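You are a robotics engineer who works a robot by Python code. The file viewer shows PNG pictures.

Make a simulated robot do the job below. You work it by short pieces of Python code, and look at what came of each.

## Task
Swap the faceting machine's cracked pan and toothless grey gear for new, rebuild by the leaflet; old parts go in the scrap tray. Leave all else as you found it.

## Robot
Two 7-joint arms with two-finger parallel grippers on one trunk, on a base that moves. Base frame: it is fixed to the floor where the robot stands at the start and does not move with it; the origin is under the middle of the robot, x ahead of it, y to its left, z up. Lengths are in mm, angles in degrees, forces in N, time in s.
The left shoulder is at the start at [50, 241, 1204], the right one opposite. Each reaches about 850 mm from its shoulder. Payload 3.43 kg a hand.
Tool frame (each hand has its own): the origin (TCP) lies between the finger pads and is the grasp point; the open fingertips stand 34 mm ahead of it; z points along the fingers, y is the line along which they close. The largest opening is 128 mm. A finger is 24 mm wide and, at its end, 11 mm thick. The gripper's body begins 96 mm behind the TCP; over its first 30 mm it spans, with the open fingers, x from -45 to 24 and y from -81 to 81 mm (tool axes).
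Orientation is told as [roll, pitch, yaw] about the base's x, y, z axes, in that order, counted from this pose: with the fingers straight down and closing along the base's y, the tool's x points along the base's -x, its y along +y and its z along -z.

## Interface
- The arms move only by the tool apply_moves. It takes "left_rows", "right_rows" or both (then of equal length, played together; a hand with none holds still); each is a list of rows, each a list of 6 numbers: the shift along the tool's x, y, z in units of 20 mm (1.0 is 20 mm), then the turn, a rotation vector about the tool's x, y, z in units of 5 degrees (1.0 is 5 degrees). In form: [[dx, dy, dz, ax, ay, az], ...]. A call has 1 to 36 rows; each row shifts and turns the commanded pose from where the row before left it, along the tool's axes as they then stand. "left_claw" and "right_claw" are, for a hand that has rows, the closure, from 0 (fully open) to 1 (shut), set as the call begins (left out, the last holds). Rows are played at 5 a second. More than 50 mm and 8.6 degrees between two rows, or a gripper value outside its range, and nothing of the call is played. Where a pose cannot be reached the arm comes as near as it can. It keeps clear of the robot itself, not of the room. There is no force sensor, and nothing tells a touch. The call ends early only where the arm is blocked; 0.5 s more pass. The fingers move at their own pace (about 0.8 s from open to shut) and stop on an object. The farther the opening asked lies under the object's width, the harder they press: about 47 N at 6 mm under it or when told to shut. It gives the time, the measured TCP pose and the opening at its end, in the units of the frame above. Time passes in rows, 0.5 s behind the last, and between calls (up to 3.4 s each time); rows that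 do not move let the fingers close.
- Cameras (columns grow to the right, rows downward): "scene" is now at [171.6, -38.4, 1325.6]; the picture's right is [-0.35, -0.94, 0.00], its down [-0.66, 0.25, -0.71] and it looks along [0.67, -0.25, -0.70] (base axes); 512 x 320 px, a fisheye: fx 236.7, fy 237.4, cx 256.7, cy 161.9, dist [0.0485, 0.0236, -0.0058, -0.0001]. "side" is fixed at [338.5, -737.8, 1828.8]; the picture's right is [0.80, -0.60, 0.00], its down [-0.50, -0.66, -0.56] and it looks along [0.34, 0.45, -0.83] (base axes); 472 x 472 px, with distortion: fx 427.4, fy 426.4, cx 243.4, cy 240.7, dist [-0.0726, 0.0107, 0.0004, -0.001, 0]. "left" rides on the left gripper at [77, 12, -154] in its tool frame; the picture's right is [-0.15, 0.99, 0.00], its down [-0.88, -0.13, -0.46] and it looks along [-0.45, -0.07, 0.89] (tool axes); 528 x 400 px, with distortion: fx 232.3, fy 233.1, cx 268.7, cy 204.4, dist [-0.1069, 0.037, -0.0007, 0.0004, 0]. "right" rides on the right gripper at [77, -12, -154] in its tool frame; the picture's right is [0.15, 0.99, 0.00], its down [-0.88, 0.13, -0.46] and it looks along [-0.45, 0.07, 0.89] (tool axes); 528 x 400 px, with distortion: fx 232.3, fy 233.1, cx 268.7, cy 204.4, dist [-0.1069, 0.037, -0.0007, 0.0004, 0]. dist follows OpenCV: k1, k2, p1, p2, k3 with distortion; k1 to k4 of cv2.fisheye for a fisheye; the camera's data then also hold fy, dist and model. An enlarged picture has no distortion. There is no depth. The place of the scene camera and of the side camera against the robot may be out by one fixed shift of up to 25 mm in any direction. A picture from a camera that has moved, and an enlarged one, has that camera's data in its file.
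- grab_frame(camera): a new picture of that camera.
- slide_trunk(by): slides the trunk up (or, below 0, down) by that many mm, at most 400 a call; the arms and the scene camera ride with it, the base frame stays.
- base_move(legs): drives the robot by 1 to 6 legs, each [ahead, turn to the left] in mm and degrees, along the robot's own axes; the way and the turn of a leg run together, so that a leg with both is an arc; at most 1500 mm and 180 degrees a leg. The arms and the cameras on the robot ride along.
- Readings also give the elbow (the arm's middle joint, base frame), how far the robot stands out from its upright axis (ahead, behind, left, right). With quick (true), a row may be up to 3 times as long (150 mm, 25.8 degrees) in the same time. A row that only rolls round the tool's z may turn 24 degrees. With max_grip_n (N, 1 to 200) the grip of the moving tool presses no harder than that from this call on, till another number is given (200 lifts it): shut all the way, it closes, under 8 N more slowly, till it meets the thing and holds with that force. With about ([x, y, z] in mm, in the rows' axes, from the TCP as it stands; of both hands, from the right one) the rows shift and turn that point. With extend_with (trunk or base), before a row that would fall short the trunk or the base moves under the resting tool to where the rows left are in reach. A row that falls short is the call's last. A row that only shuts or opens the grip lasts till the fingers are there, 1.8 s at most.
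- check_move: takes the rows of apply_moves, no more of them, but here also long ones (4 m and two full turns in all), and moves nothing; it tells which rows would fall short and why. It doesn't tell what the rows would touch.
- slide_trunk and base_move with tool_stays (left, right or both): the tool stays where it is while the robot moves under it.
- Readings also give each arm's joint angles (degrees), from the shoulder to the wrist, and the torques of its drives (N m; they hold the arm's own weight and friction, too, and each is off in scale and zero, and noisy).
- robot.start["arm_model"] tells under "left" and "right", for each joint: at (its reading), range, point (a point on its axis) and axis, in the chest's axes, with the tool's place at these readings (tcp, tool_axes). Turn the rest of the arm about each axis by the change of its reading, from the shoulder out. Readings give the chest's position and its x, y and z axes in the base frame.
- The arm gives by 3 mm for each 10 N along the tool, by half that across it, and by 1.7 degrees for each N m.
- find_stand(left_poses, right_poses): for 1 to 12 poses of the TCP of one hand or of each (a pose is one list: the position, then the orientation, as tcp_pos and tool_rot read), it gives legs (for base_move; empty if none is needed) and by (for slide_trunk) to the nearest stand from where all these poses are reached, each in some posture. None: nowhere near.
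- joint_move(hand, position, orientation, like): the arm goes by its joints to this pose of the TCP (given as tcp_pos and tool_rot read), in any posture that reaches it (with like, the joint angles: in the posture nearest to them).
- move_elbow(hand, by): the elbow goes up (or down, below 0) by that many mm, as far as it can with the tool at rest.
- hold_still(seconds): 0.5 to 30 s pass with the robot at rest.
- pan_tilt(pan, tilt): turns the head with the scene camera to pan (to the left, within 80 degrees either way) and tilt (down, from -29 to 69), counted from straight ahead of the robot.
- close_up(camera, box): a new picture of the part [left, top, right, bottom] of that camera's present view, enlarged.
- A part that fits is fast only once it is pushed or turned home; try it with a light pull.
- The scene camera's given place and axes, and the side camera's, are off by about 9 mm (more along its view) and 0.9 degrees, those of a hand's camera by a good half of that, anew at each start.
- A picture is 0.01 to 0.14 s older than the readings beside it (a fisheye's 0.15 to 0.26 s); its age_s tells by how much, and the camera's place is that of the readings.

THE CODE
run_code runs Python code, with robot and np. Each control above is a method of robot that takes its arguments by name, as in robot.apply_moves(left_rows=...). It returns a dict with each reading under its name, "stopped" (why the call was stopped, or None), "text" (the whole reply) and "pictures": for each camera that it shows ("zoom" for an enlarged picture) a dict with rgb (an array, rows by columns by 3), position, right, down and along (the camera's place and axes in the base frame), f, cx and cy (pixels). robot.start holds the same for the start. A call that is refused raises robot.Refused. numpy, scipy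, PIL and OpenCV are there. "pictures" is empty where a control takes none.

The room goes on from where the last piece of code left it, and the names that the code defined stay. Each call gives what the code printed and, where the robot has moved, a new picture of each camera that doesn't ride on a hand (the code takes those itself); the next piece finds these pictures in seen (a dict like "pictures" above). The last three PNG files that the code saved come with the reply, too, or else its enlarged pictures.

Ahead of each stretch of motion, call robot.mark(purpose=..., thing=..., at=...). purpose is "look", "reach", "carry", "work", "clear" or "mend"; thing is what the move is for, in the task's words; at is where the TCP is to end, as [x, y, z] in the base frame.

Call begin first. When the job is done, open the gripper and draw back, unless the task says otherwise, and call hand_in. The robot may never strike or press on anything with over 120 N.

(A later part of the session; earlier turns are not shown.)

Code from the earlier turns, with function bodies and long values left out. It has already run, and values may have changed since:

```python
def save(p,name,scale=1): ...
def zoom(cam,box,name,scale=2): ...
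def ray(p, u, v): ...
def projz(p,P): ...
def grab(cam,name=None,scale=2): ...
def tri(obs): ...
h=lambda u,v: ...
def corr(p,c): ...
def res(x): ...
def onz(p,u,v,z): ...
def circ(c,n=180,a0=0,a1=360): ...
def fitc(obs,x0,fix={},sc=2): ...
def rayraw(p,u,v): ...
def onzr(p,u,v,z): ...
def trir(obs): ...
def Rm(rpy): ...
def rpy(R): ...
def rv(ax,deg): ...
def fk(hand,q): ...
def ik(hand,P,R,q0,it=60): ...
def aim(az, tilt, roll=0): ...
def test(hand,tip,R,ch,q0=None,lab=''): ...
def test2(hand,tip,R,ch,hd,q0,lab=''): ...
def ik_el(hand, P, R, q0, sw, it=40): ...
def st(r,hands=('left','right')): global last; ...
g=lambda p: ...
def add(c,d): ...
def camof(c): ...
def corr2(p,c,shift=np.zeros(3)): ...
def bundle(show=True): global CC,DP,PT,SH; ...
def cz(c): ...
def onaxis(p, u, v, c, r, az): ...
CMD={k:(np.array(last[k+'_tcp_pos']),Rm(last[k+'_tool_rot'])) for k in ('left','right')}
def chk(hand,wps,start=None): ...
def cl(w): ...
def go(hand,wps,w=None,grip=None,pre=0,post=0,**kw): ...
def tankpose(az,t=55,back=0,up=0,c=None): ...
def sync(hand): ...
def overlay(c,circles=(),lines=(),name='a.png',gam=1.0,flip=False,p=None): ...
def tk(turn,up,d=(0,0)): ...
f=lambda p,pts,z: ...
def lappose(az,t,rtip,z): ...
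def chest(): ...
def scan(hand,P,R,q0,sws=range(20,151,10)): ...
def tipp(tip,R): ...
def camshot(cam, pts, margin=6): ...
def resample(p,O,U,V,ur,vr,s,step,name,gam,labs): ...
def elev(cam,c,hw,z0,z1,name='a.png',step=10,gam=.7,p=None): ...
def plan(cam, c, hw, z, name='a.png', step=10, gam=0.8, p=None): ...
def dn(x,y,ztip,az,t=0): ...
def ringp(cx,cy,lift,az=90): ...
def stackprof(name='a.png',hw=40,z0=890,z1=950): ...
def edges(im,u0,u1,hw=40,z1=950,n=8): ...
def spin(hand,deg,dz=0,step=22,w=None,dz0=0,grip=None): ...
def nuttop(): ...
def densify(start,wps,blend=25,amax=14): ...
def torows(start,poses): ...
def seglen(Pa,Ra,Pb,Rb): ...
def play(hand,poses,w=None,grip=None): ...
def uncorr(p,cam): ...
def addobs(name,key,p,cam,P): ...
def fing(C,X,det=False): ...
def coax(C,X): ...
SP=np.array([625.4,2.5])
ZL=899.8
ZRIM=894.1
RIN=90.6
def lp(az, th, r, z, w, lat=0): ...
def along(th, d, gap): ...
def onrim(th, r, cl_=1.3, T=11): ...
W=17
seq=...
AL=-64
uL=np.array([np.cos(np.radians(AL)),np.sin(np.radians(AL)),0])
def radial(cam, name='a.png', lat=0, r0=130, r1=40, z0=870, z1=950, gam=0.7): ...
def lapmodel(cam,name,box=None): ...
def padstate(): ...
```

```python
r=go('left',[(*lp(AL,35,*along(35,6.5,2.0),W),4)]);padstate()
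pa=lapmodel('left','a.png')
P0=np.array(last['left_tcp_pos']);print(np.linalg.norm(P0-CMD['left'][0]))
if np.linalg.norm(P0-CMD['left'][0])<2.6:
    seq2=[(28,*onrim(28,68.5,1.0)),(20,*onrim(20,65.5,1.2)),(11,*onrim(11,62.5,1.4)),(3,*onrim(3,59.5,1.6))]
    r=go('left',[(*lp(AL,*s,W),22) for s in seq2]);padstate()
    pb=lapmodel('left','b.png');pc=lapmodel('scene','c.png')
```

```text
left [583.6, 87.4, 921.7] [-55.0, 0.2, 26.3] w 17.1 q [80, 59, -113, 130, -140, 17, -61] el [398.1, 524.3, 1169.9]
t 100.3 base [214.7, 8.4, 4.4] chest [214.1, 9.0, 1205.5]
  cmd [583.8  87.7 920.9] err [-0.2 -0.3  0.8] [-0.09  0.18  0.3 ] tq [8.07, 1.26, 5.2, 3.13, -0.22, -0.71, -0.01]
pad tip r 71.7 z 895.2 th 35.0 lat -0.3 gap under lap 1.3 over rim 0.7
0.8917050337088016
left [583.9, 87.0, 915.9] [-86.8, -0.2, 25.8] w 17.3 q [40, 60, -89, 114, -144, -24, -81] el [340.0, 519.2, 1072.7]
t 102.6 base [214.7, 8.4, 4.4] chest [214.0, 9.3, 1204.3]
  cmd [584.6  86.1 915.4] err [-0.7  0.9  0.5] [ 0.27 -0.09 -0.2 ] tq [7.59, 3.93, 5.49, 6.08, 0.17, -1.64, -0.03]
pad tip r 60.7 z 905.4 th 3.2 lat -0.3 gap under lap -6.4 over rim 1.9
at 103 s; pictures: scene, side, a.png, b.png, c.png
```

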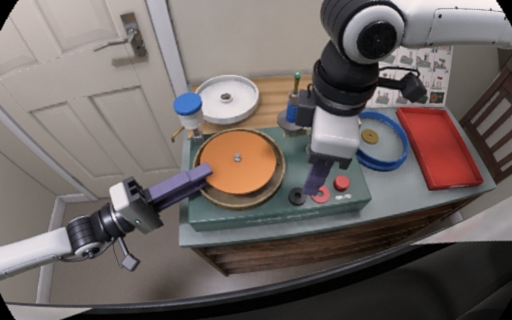

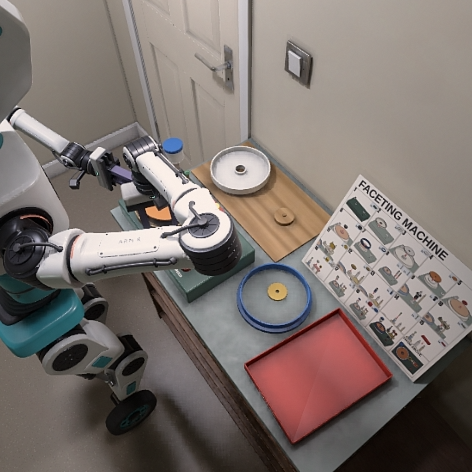

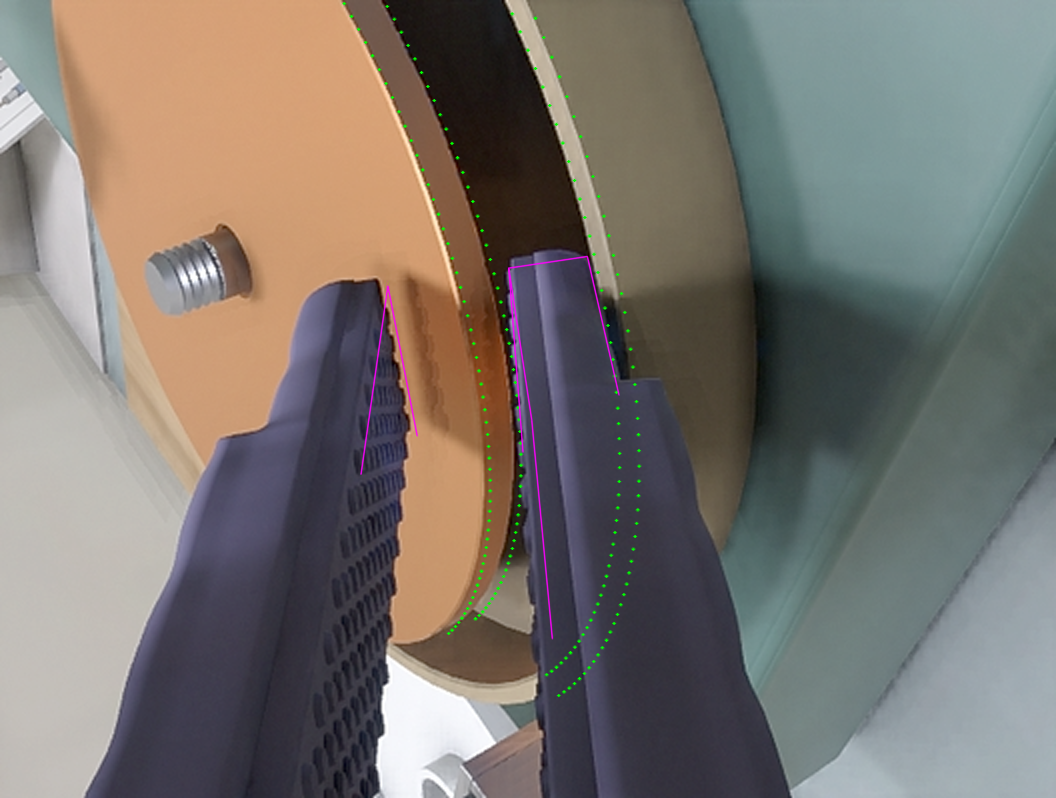

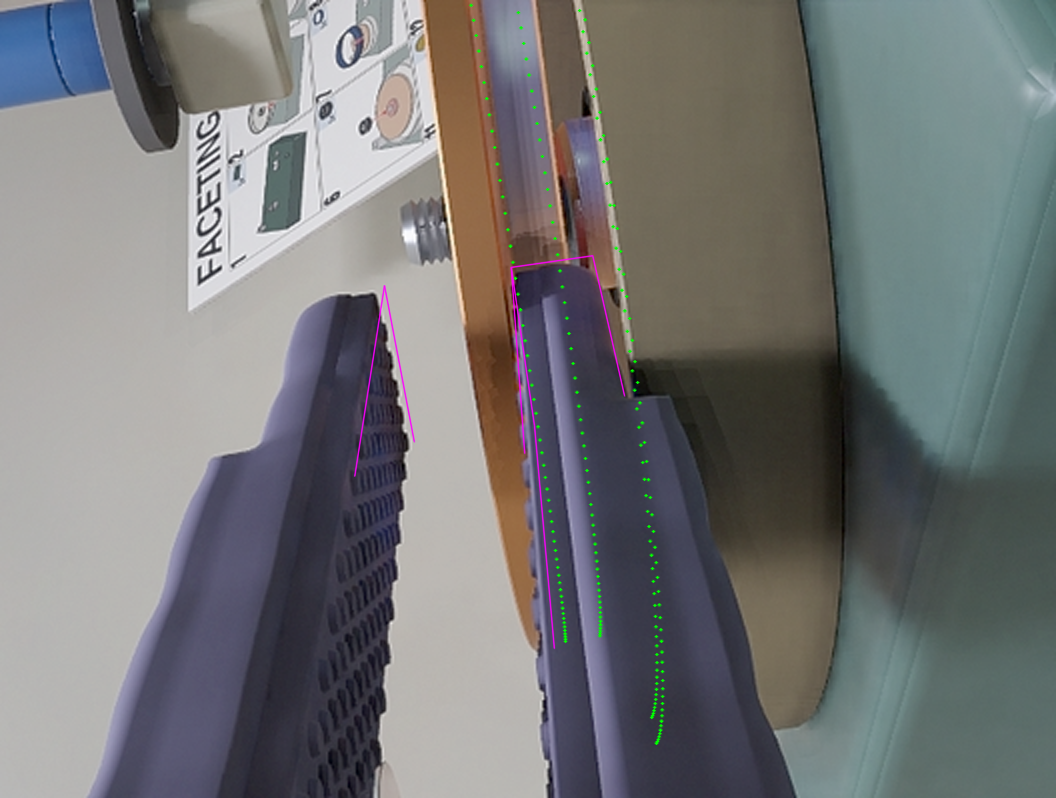

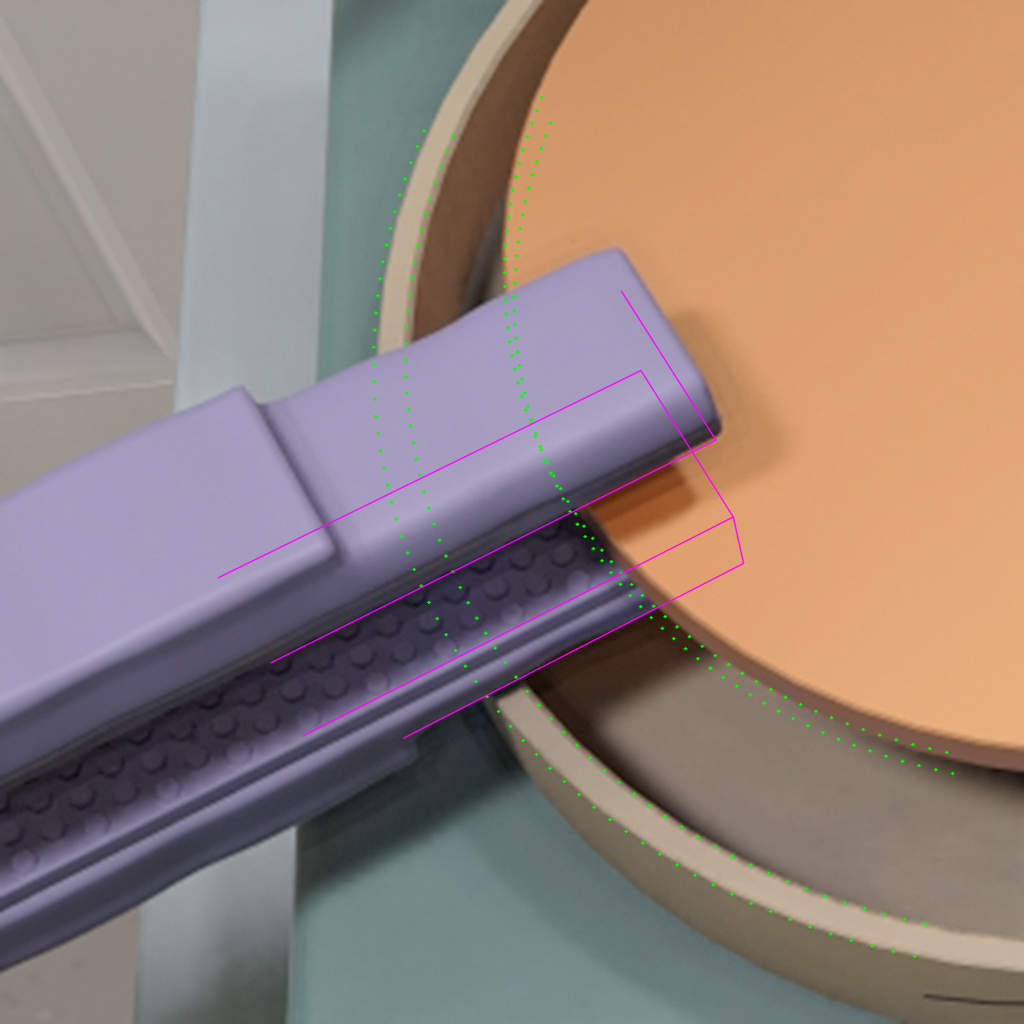

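```python
LAPIN=CMD['left']
r=go('left',[],w=0,post=1);padstate()
pa=elev('left',SP,90,875,945,'a.png',step=5)
robot.mark(purpose='carry',thing='orange lap',at=lp(AL,0,59.5,930,5.5)[0].round(1).tolist())
r=go('left',[(*lp(AL,0.5,59.5,912,5.5),8,3),(*lp(AL,0,59.5,929,5.5),6)]);padstate()
pb=elev('left',SP,90,875,945,'b.png',step=5)
pc=plan('scene',SP,110,935,'c.png')
```

```text
left [584.6, 86.3, 913.0] [-85.8, 0.2, 25.8] w 5.8 q [41, 60, -90, 114, -144, -22, -80] el [338.4, 521.1, 1076.1]
t 103.6 base [214.7, 8.4, 4.4] chest [214.3, 9.3, 1204.3]
  cmd [584.6  86.1 915.4] err [-0.   0.2 -2.4] [ 0.99  0.7  -0.2 ] tq [9.81, 1.71, 8.13, 8.04, 0.26, -4.0, -0.02]
pad tip r 59.5 z 907.6 th 4.2 lat -0.1 gap under lap -9.0 over rim 4.8
elev left cam [451.5 182.7 911.6] right [-0.73 -0.68  0.  ] px/mm 6.11
left [584.4, 86.6, 929.6] [-89.6, 0.1, 25.9] w 5.8 q [40, 61, -88, 115, -143, -26, -81] el [332.5, 521.4, 1073.6]
t 105.3 base [214.7, 8.4, 4.4] chest [214.4, 9.3, 1204.3]
  cmd [584.4  86.5 931.8] err [-0.   0.1 -2.1] [ 0.32  0.26 -0.1 ] tq [10.47, 2.52, 8.06, 8.85, 0.27, -4.12, 0.0]
pad tip r 59.6 z 926.5 th 0.4 lat -0.0 gap under lap -26.8 over rim 21.6
elev left cam [450.5 182.7 920.1] right [-0.73 -0.69  0.  ] px/mm 6.11
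plan scene cam [ 362.3   -6.6 1299. ] px/mm 4.09
at 105 s; pictures: scene, side, a.png, b.png, c.png
```

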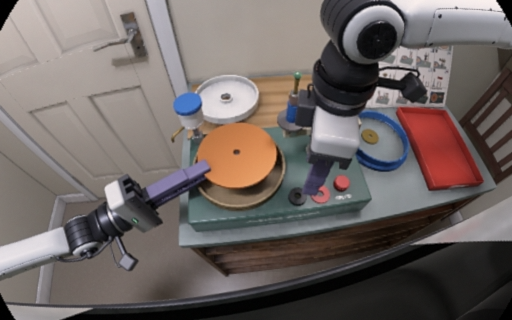

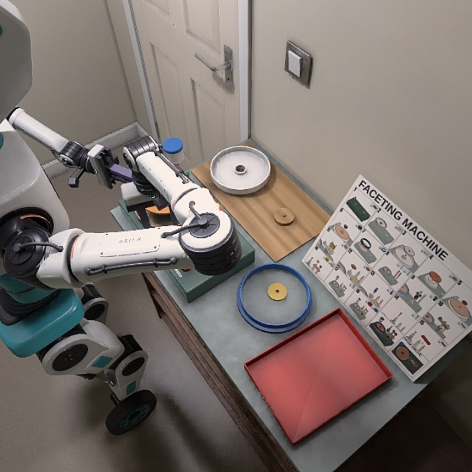

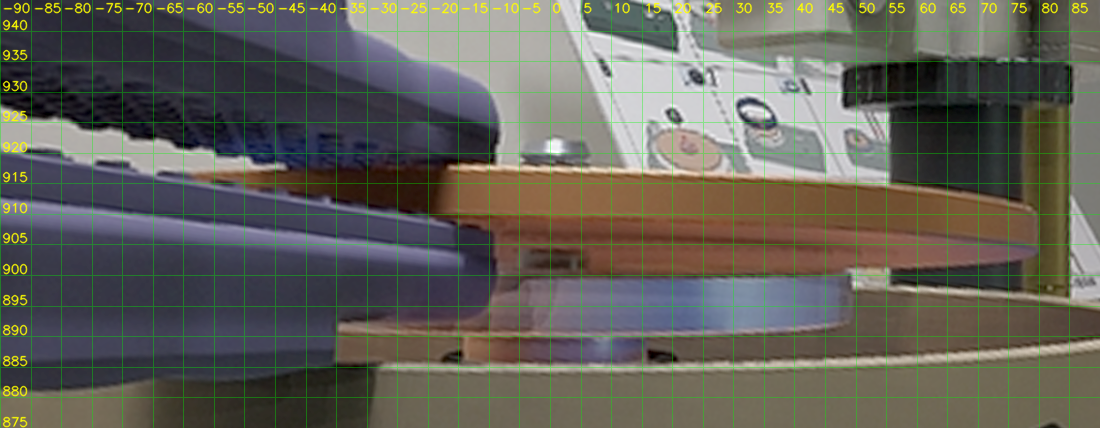

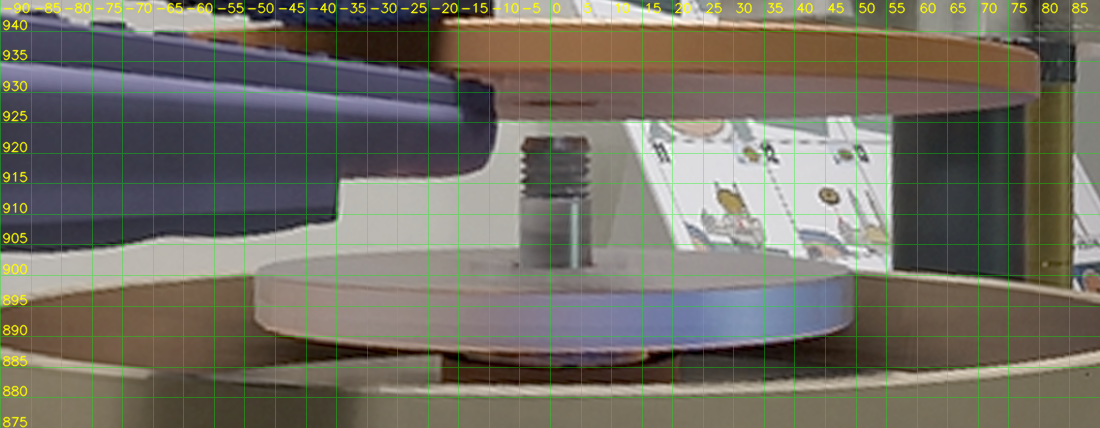

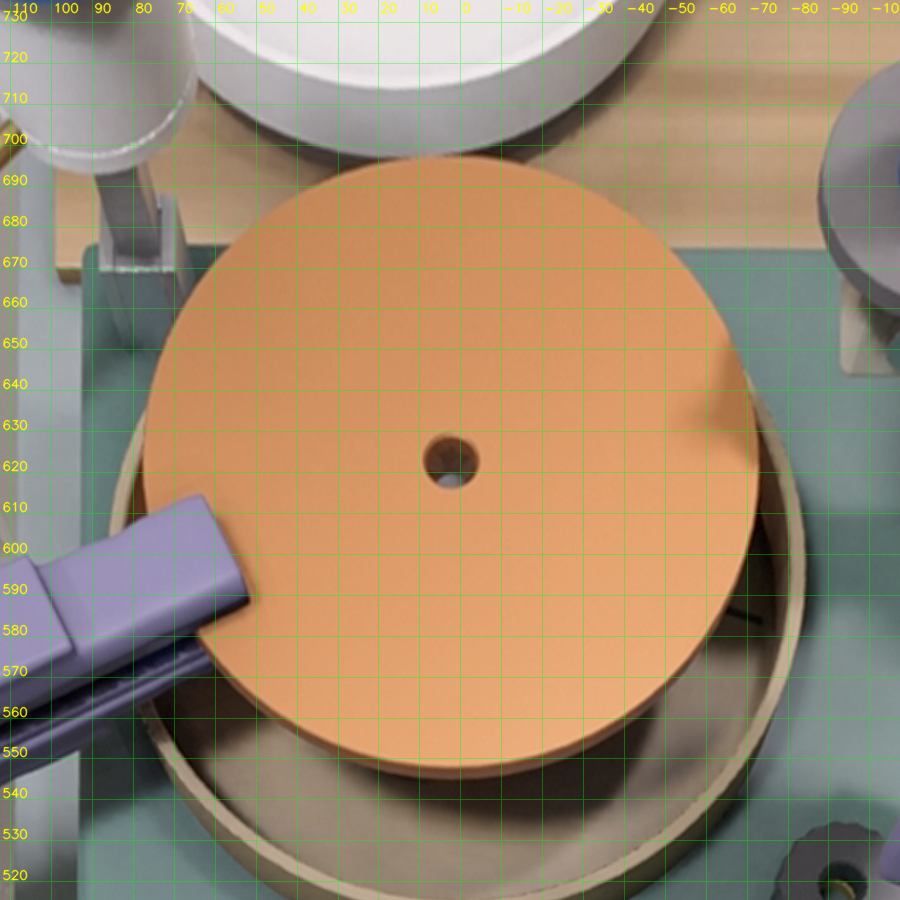

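```python
LAPUP=CMD['left'];lap_pic0=camshot('left',[np.r_[SP,930]+[a,b,z] for a in (-60,60) for b in (-60,60) for z in (-10,10)])
lap_raw0=grab('left')
LH=lp(AL,0,59.5+230,938,5.5)
robot.mark(purpose='carry',thing='orange lap, held aside',at=LH[0].round(1).tolist())
r=go('left',[(*LH,20)],amax=3);padstate()
lap_raw1=grab('left','a.png');save(lap_raw0,'b.png',2)
pc=plan('scene',SP,110,899.8,'c.png')
```

```text
left [481.8, 294.2, 941.0] [-90.2, 0.3, 25.9] w 5.8 q [35, 92, -95, 109, -159, -64, -68] el [224.1, 564.8, 1192.2]
t 110.0 base [214.7, 8.4, 4.4] chest [214.2, 9.6, 1204.3]
  cmd [483.6 293.3 940.8] err [-1.8  0.9  0.2] [-0.31  0.18 -0.1 ] tq [5.88, 8.08, 5.91, 5.75, 1.37, -3.87, 0.02]
pad tip r 291.1 z 938.2 th -0.2 lat -1.3 gap under lap -39.2 over rim 33.8
plan scene cam [ 362.1   -6.3 1299.1] px/mm 4.09
at 110 s; pictures: scene, side, a.png, b.png, c.png
```

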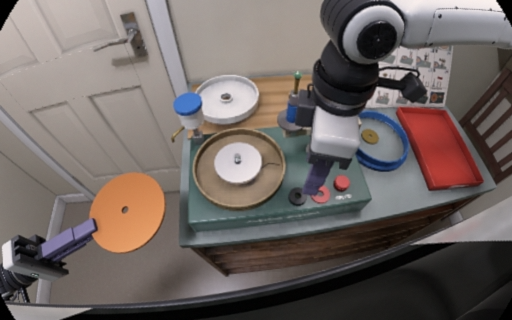

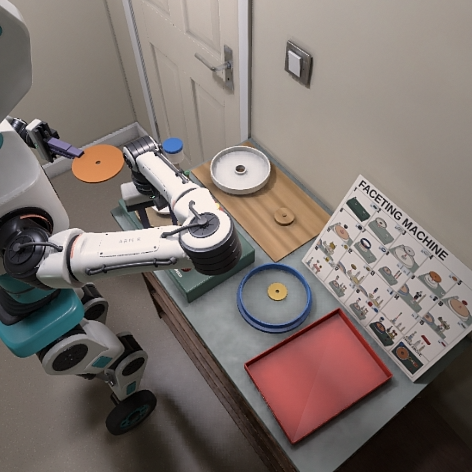

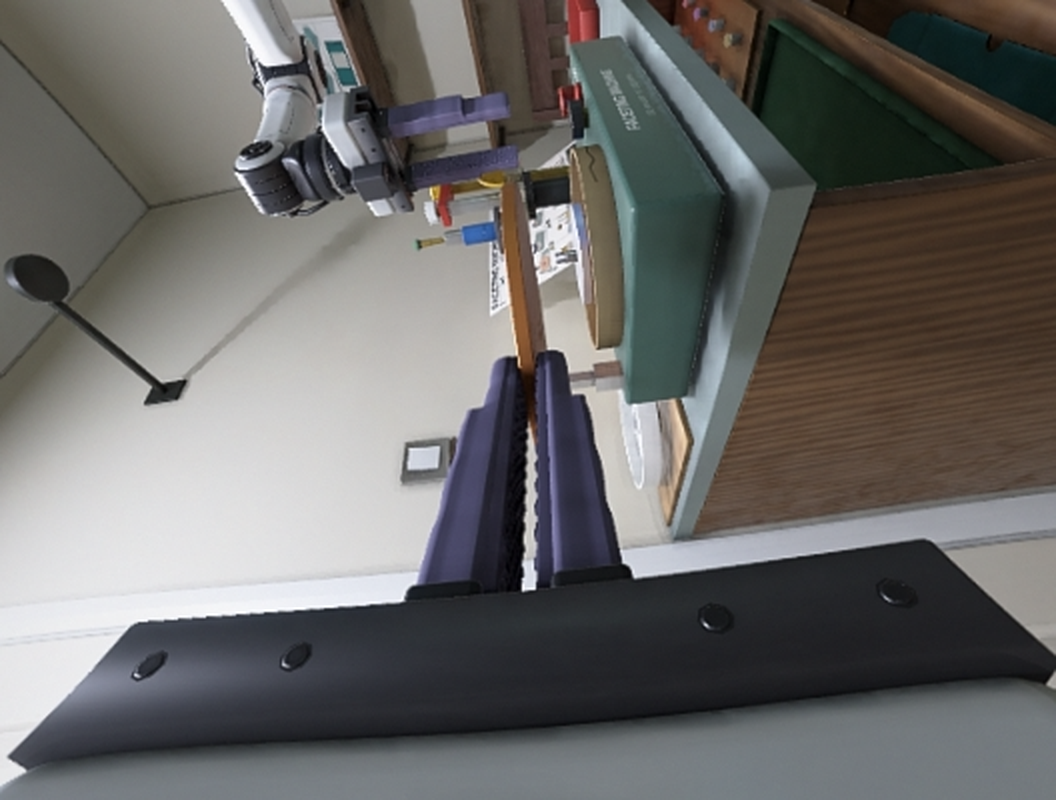

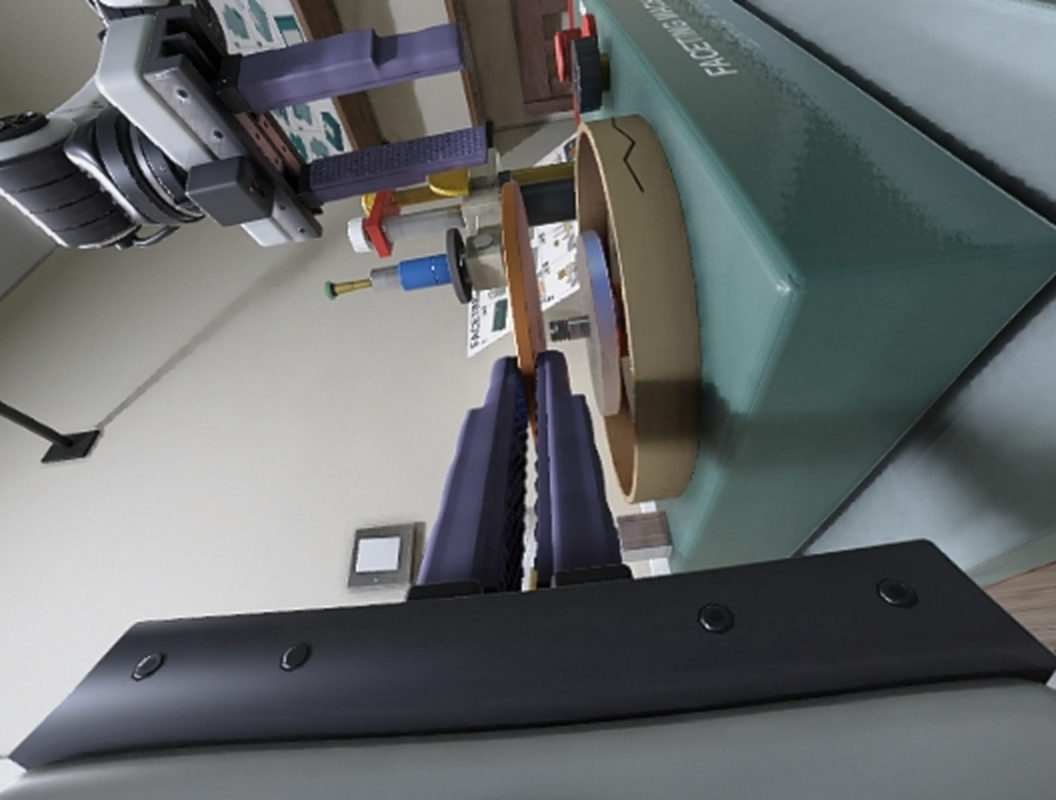

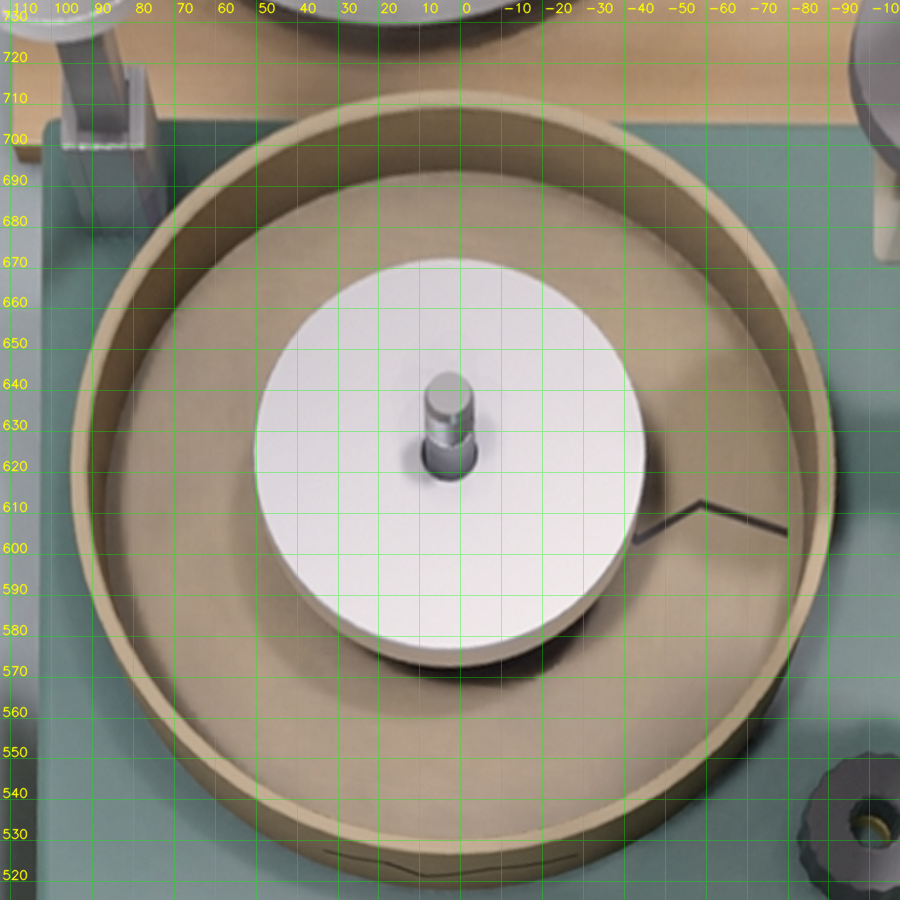

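```python
SPL=np.array([625.6,3.0])
robot.mark(purpose='reach',thing='platen',at=dn(*SPL,891,55)[0].round(1).tolist())
r=go('right',[(*dn(555,-45,948,62),36,30),(*dn(*SPL,940,55),30)],w=84)
r=go('right',[(*dn(*SPL,890.2,55),10)],w=110)
p=elev('left',SP,80,870,935,'a.png',step=5)
p=plan('right',SP,70,899.5,'b.png',step=5)
```

```text
right [625.2, 2.2, 974.2] [-0.4, 0.0, 55.3] w 84.0 q [102, 19, -103, 103, 99, -79, 30] el [579.3, -288.7, 1264.9]
t 111.8 base [214.7, 8.4, 4.4] chest [214.3, 9.7, 1203.8]
  cmd [625.6   3.  974. ] err [-0.4 -0.8  0.2] [-0.23 -0.33  0.3 ] tq [13.14, 0.61, 5.48, -0.38, -0.11, 0.06, 0.08]
right [626.4, 2.3, 926.0] [-0.4, 0.0, 55.3] w 109.9 q [98, 18, -107, 102, 95, -74, 31] el [586.2, -283.5, 1238.9]
t 113.5 base [214.7, 8.4, 4.4] chest [215.2, 9.5, 1203.0]
  cmd [625.6   3.  924.2] err [ 0.8 -0.7  1.8] [-0.23 -0.33  0.3 ] tq [13.05, 0.41, 5.71, 0.38, -0.07, -0.05, 0.08]
elev left cam [347.9 389.2 928.1] right [-0.82 -0.58  0.  ] px/mm 6.88
plan right cam [ 584.3  -64.9 1083.3] px/mm 6.43
at 113 s; pictures: scene, side, a.png, b.png
```

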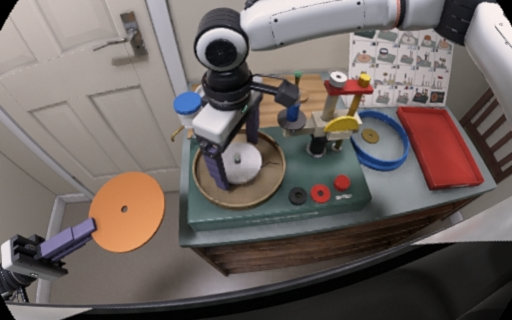

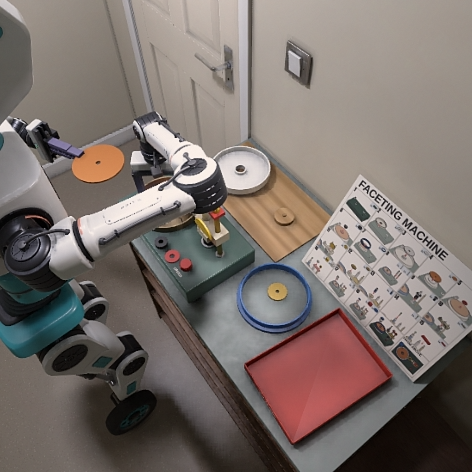

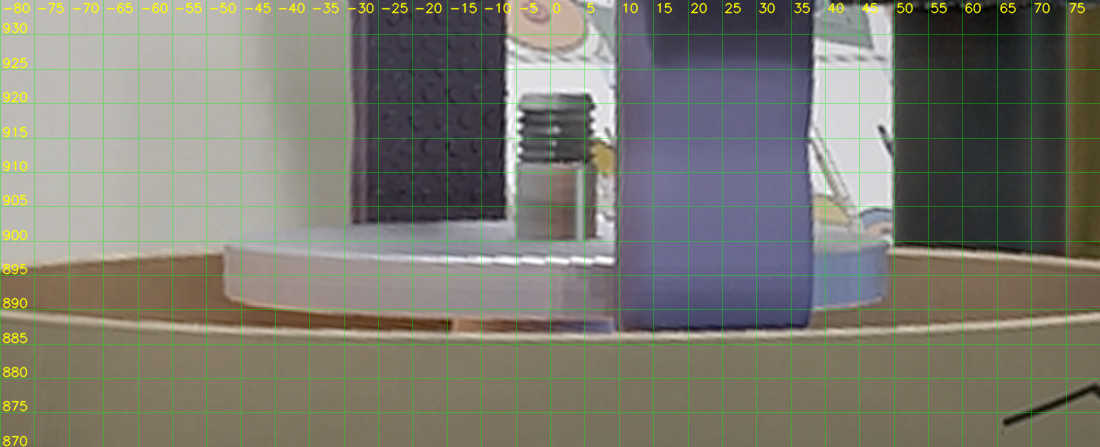

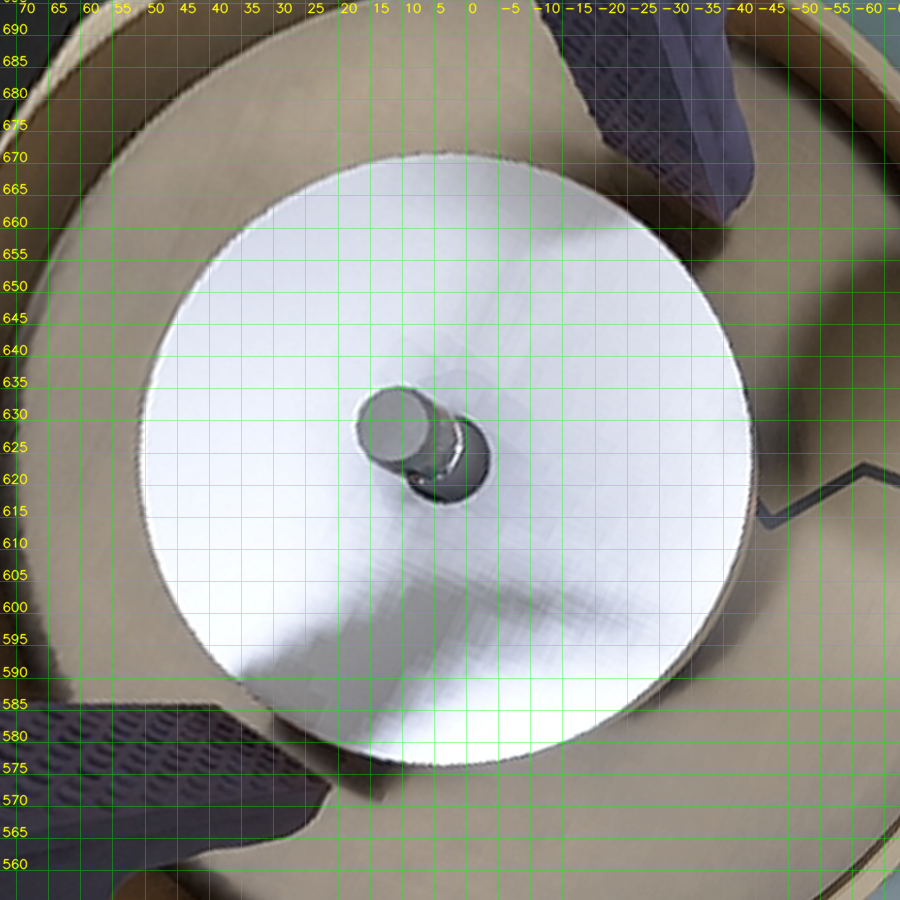

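```python
SPL=np.array([624.7,3.5])
r=go('right',[(*dn(*SPL,891.0,55),3)],w=0,post=3)
plat_home=CMD['right'];plat_home_read=(np.array(last['right_tcp_pos']),Rm(last['right_tool_rot']))
plat_pic=plan('right',SP,70,899.5,'b.png',step=5)
PP=(548.,-350.)
robot.mark(purpose='carry',thing='platen',at=dn(*PP,800.5,0)[0].round(1).tolist())
r=go('right',[(*dn(*SPL,932,55),7)])
p=elev('left',SP,80,870,950,'a.png',step=5)
p=plan('right',SP,70,940,'c.png',step=5)
```

```text
right [625.2, 2.2, 925.2] [-0.3, -0.1, 55.3] w 94.8 q [98, 19, -107, 102, 95, -74, 31] el [585.3, -285.2, 1239.3]
t 114.6 base [214.7, 8.4, 4.4] chest [215.2, 9.6, 1203.0]
  cmd [624.7   3.5 925. ] err [ 0.5 -1.3  0.2] [-0.09 -0.3   0.3 ] tq [12.76, -0.37, 5.45, 0.06, -0.11, -0.04, 0.07]
plan right cam [ 582.5  -65.4 1084.5] px/mm 6.43
right [624.4, 2.7, 967.7] [-0.2, -0.2, 55.3] w 94.8 q [102, 19, -104, 103, 99, -78, 30] el [578.4, -288.9, 1261.1]
t 116.1 base [214.7, 8.4, 4.4] chest [214.7, 9.3, 1203.5]
  cmd [624.7   3.5 966. ] err [-0.3 -0.8  1.7] [ 0.05 -0.28  0.3 ] tq [13.15, -0.5, 5.99, -0.65, -0.01, -0.03, -0.03]
elev left cam [347.9 389.1 928.1] right [-0.82 -0.58  0.  ] px/mm 6.88
plan right cam [ 581.7  -66.1 1125.4] px/mm 6.43
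at 116 s; pictures: scene, side, b.png, a.png, c.png
```

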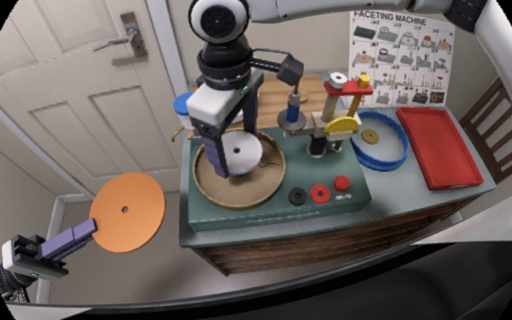

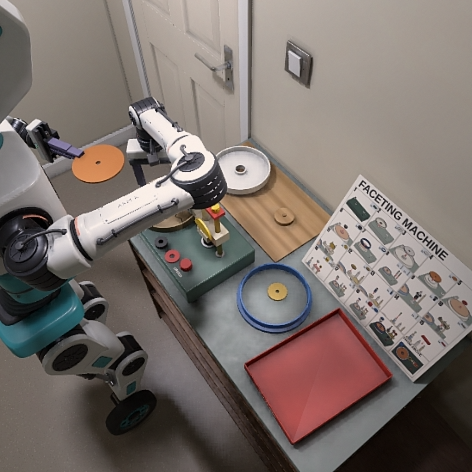

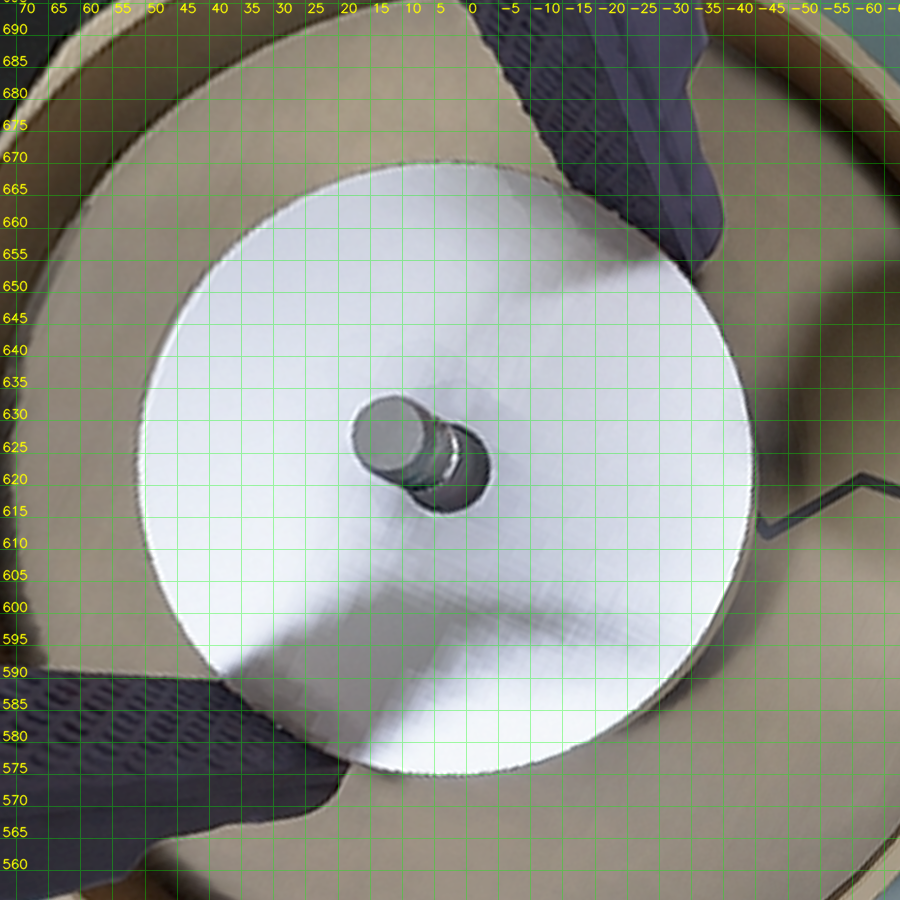

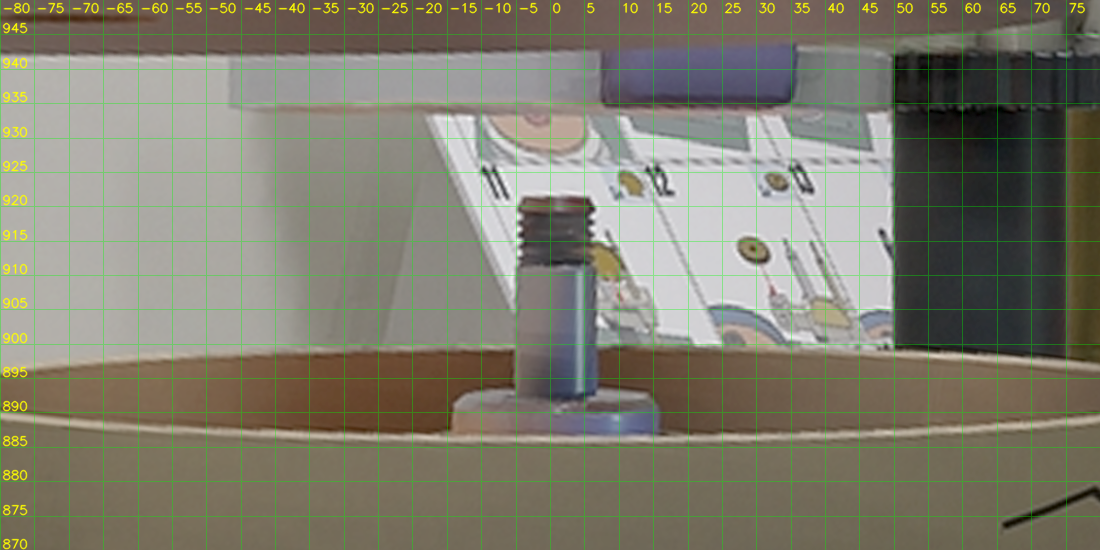

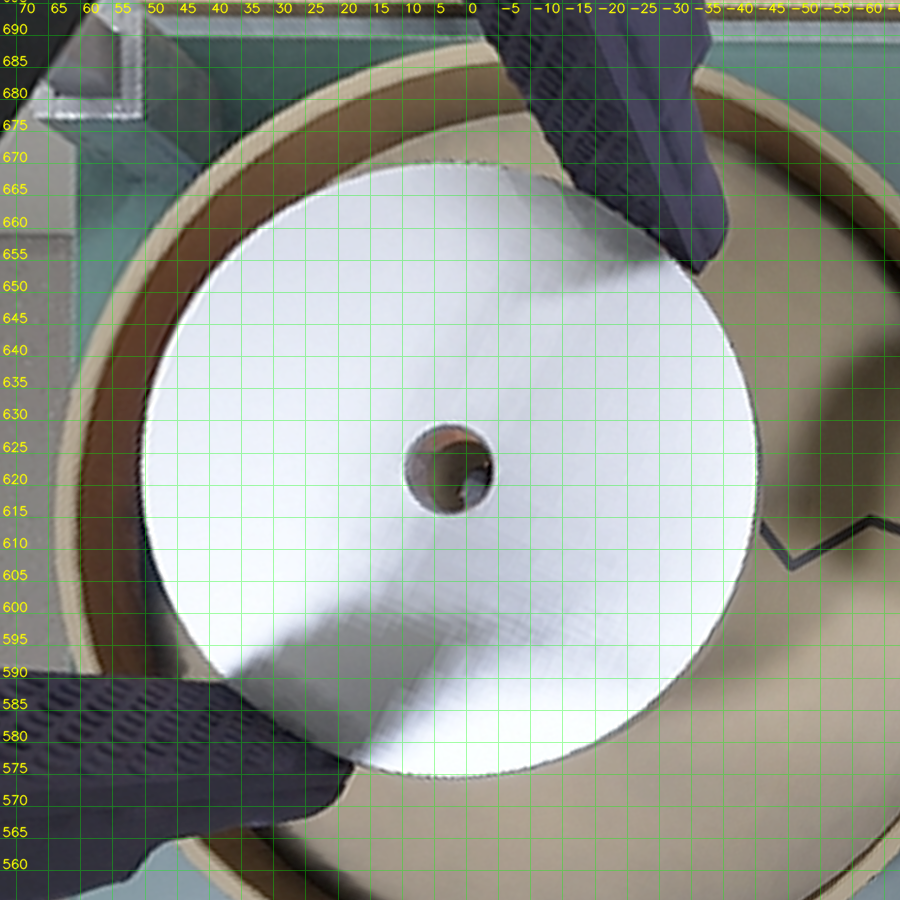

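```python
wp=[(*dn(555,-40,936,42),36,30),(*dn(546,-230,936,15),42,30),(*dn(*PP,925,0),42,25),(*dn(*PP,815,0),30,0),(*dn(*PP,802,0),6)]
r=go('right',wp)
p=plan('right',PP,110,803,'a.png',step=10)
p=elev('scene',PP,80,780,860,'b.png',step=5)
```

```text
right [548.6, -351.5, 835.8] [0.0, 0.0, 0.5] w 94.8 q [93, 86, -121, 124, 74, -67, 45] el [340.5, -534.8, 1194.5]
t 120.1 base [214.7, 8.4, 4.4] chest [214.8, 9.3, 1203.2]
  cmd [ 548. -350.  836.] err [ 0.6 -1.5 -0.2] [0.  0.  0.5] tq [5.63, -1.3, 4.64, 1.87, -0.03, -0.03, 0.1]
plan right cam [ 469.7 -356.5  995.7] px/mm 4.09
elev scene cam [ 362.2   -6.4 1298.4] right [-0.89 -0.45  0.  ] px/mm 6.88
at 120 s; pictures: scene, side, a.png, b.png
```

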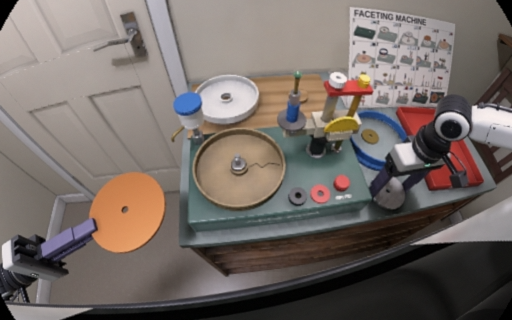

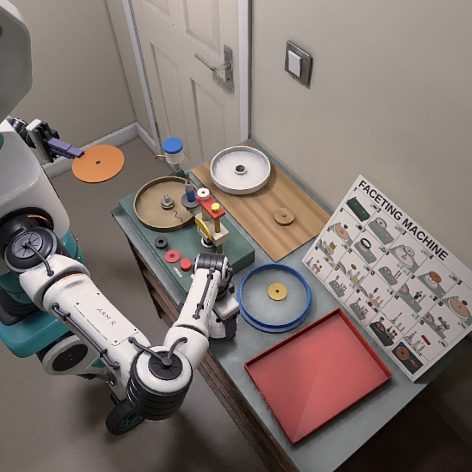

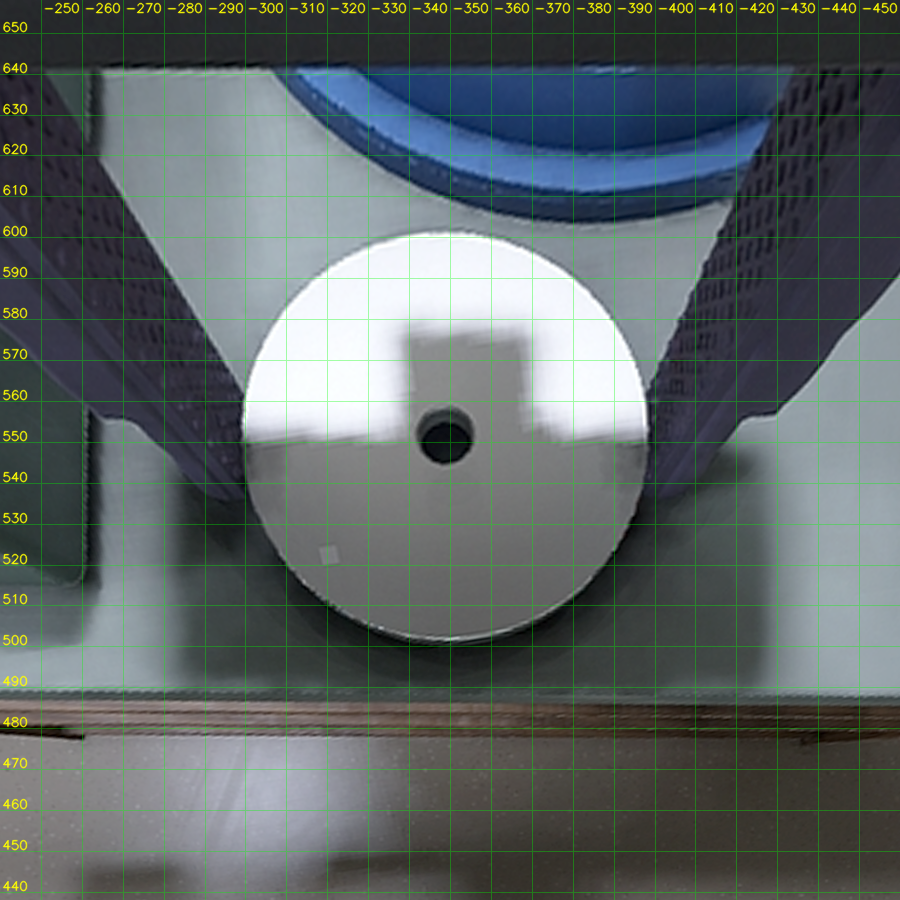

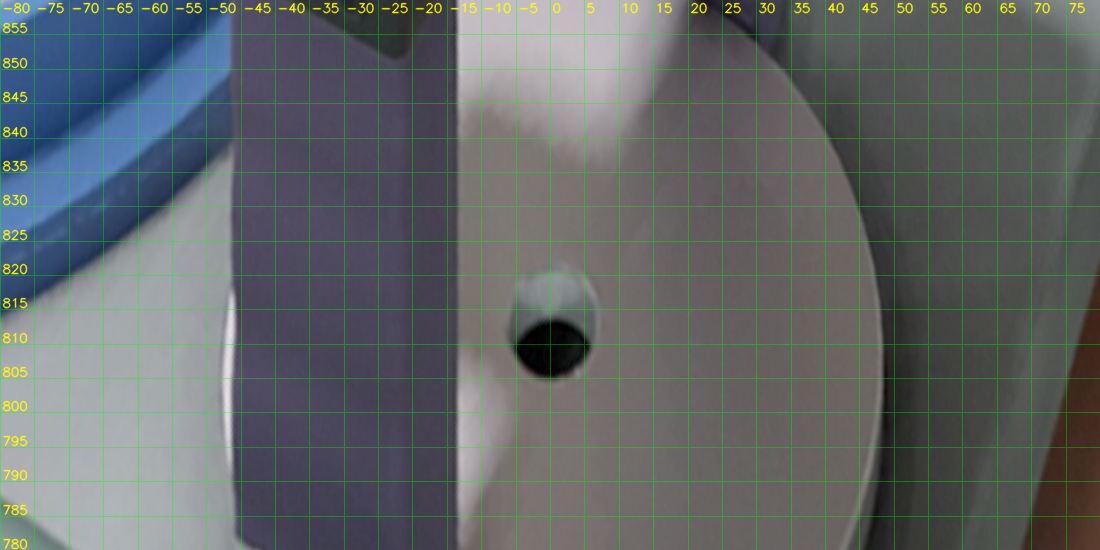

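```python
r=go('right',[(*dn(*PP,799.8,0),3)])
PPARK=CMD['right']
robot.mark(purpose='clear',thing='platen',at=dn(*PP,830,0)[0].round(1).tolist())
r=go('right',[(*dn(*PP,830,0),16)],w=108,pre=2)
plat_park_pic=plan('right',PP,70,808,'c.png',step=5)
PC=np.array([623.7,1.7]);PG=(PC[0]-92.6,PC[1])
robot.mark(purpose='reach',thing='cracked pan',at=dn(*PG,878,90)[0].round(1).tolist())
r=go('right',[(*dn(*PP,925,5),42,35),(*dn(540,-200,935,45),42,40),(*dn(*PG,935,90),42,18),(*dn(*PG,902,90),16)],w=18)
p=plan('right',SP,110,894.3,'a.png',step=10)
p=elev('left',SP,115,860,935,'b.png',step=5)
```

```text
right [551.0, -350.8, 835.3] [0.0, 0.0, 0.5] w 94.8 q [93, 86, -121, 124, 74, -66, 45] el [344.2, -532.5, 1194.1]
t 120.6 base [214.7, 8.4, 4.4] chest [214.8, 9.3, 1203.2]
  cmd [ 548.  -350.   833.8] err [ 3.  -0.8  1.5] [0.  0.  0.5] tq [5.35, -1.25, 4.61, 1.8, -0.04, 0.07, 0.08]
right [548.6, -350.6, 864.7] [0.0, 0.0, 0.5] w 107.6 q [95, 89, -118, 126, 77, -72, 43] el [331.1, -537.7, 1196.5]
t 122.5 base [214.7, 8.4, 4.4] chest [214.7, 9.4, 1203.2]
  cmd [ 548. -350.  864.] err [ 0.6 -0.6  0.7] [0.  0.  0.5] tq [4.92, -1.62, 4.33, 1.32, 0.08, 0.03, 0.04]
plan right cam [ 470.5 -357.1 1024.3] px/mm 6.43
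right [530.5, -1.9, 935.1] [0.1, 0.1, 90.4] w 17.7 q [98, 19, -104, 120, 91, -77, 14] el [586.2, -287.1, 1241.0]
t 126.6 base [214.7, 8.4, 4.4] chest [214.4, 9.3, 1204.1]
  cmd [531.1   1.7 936. ] err [-0.6 -3.6 -0.9] [-0.1  0.1  0.4] tq [11.14, 0.06, 5.31, 0.39, -0.16, 0.02, 0.11]
plan right cam [ 537.9  -80.5 1094.9] px/mm 4.09
elev left cam [347.9 389.1 928.1] right [-0.82 -0.58  0.  ] px/mm 4.78
at 127 s; pictures: scene, side, c.png, a.png, b.png
```

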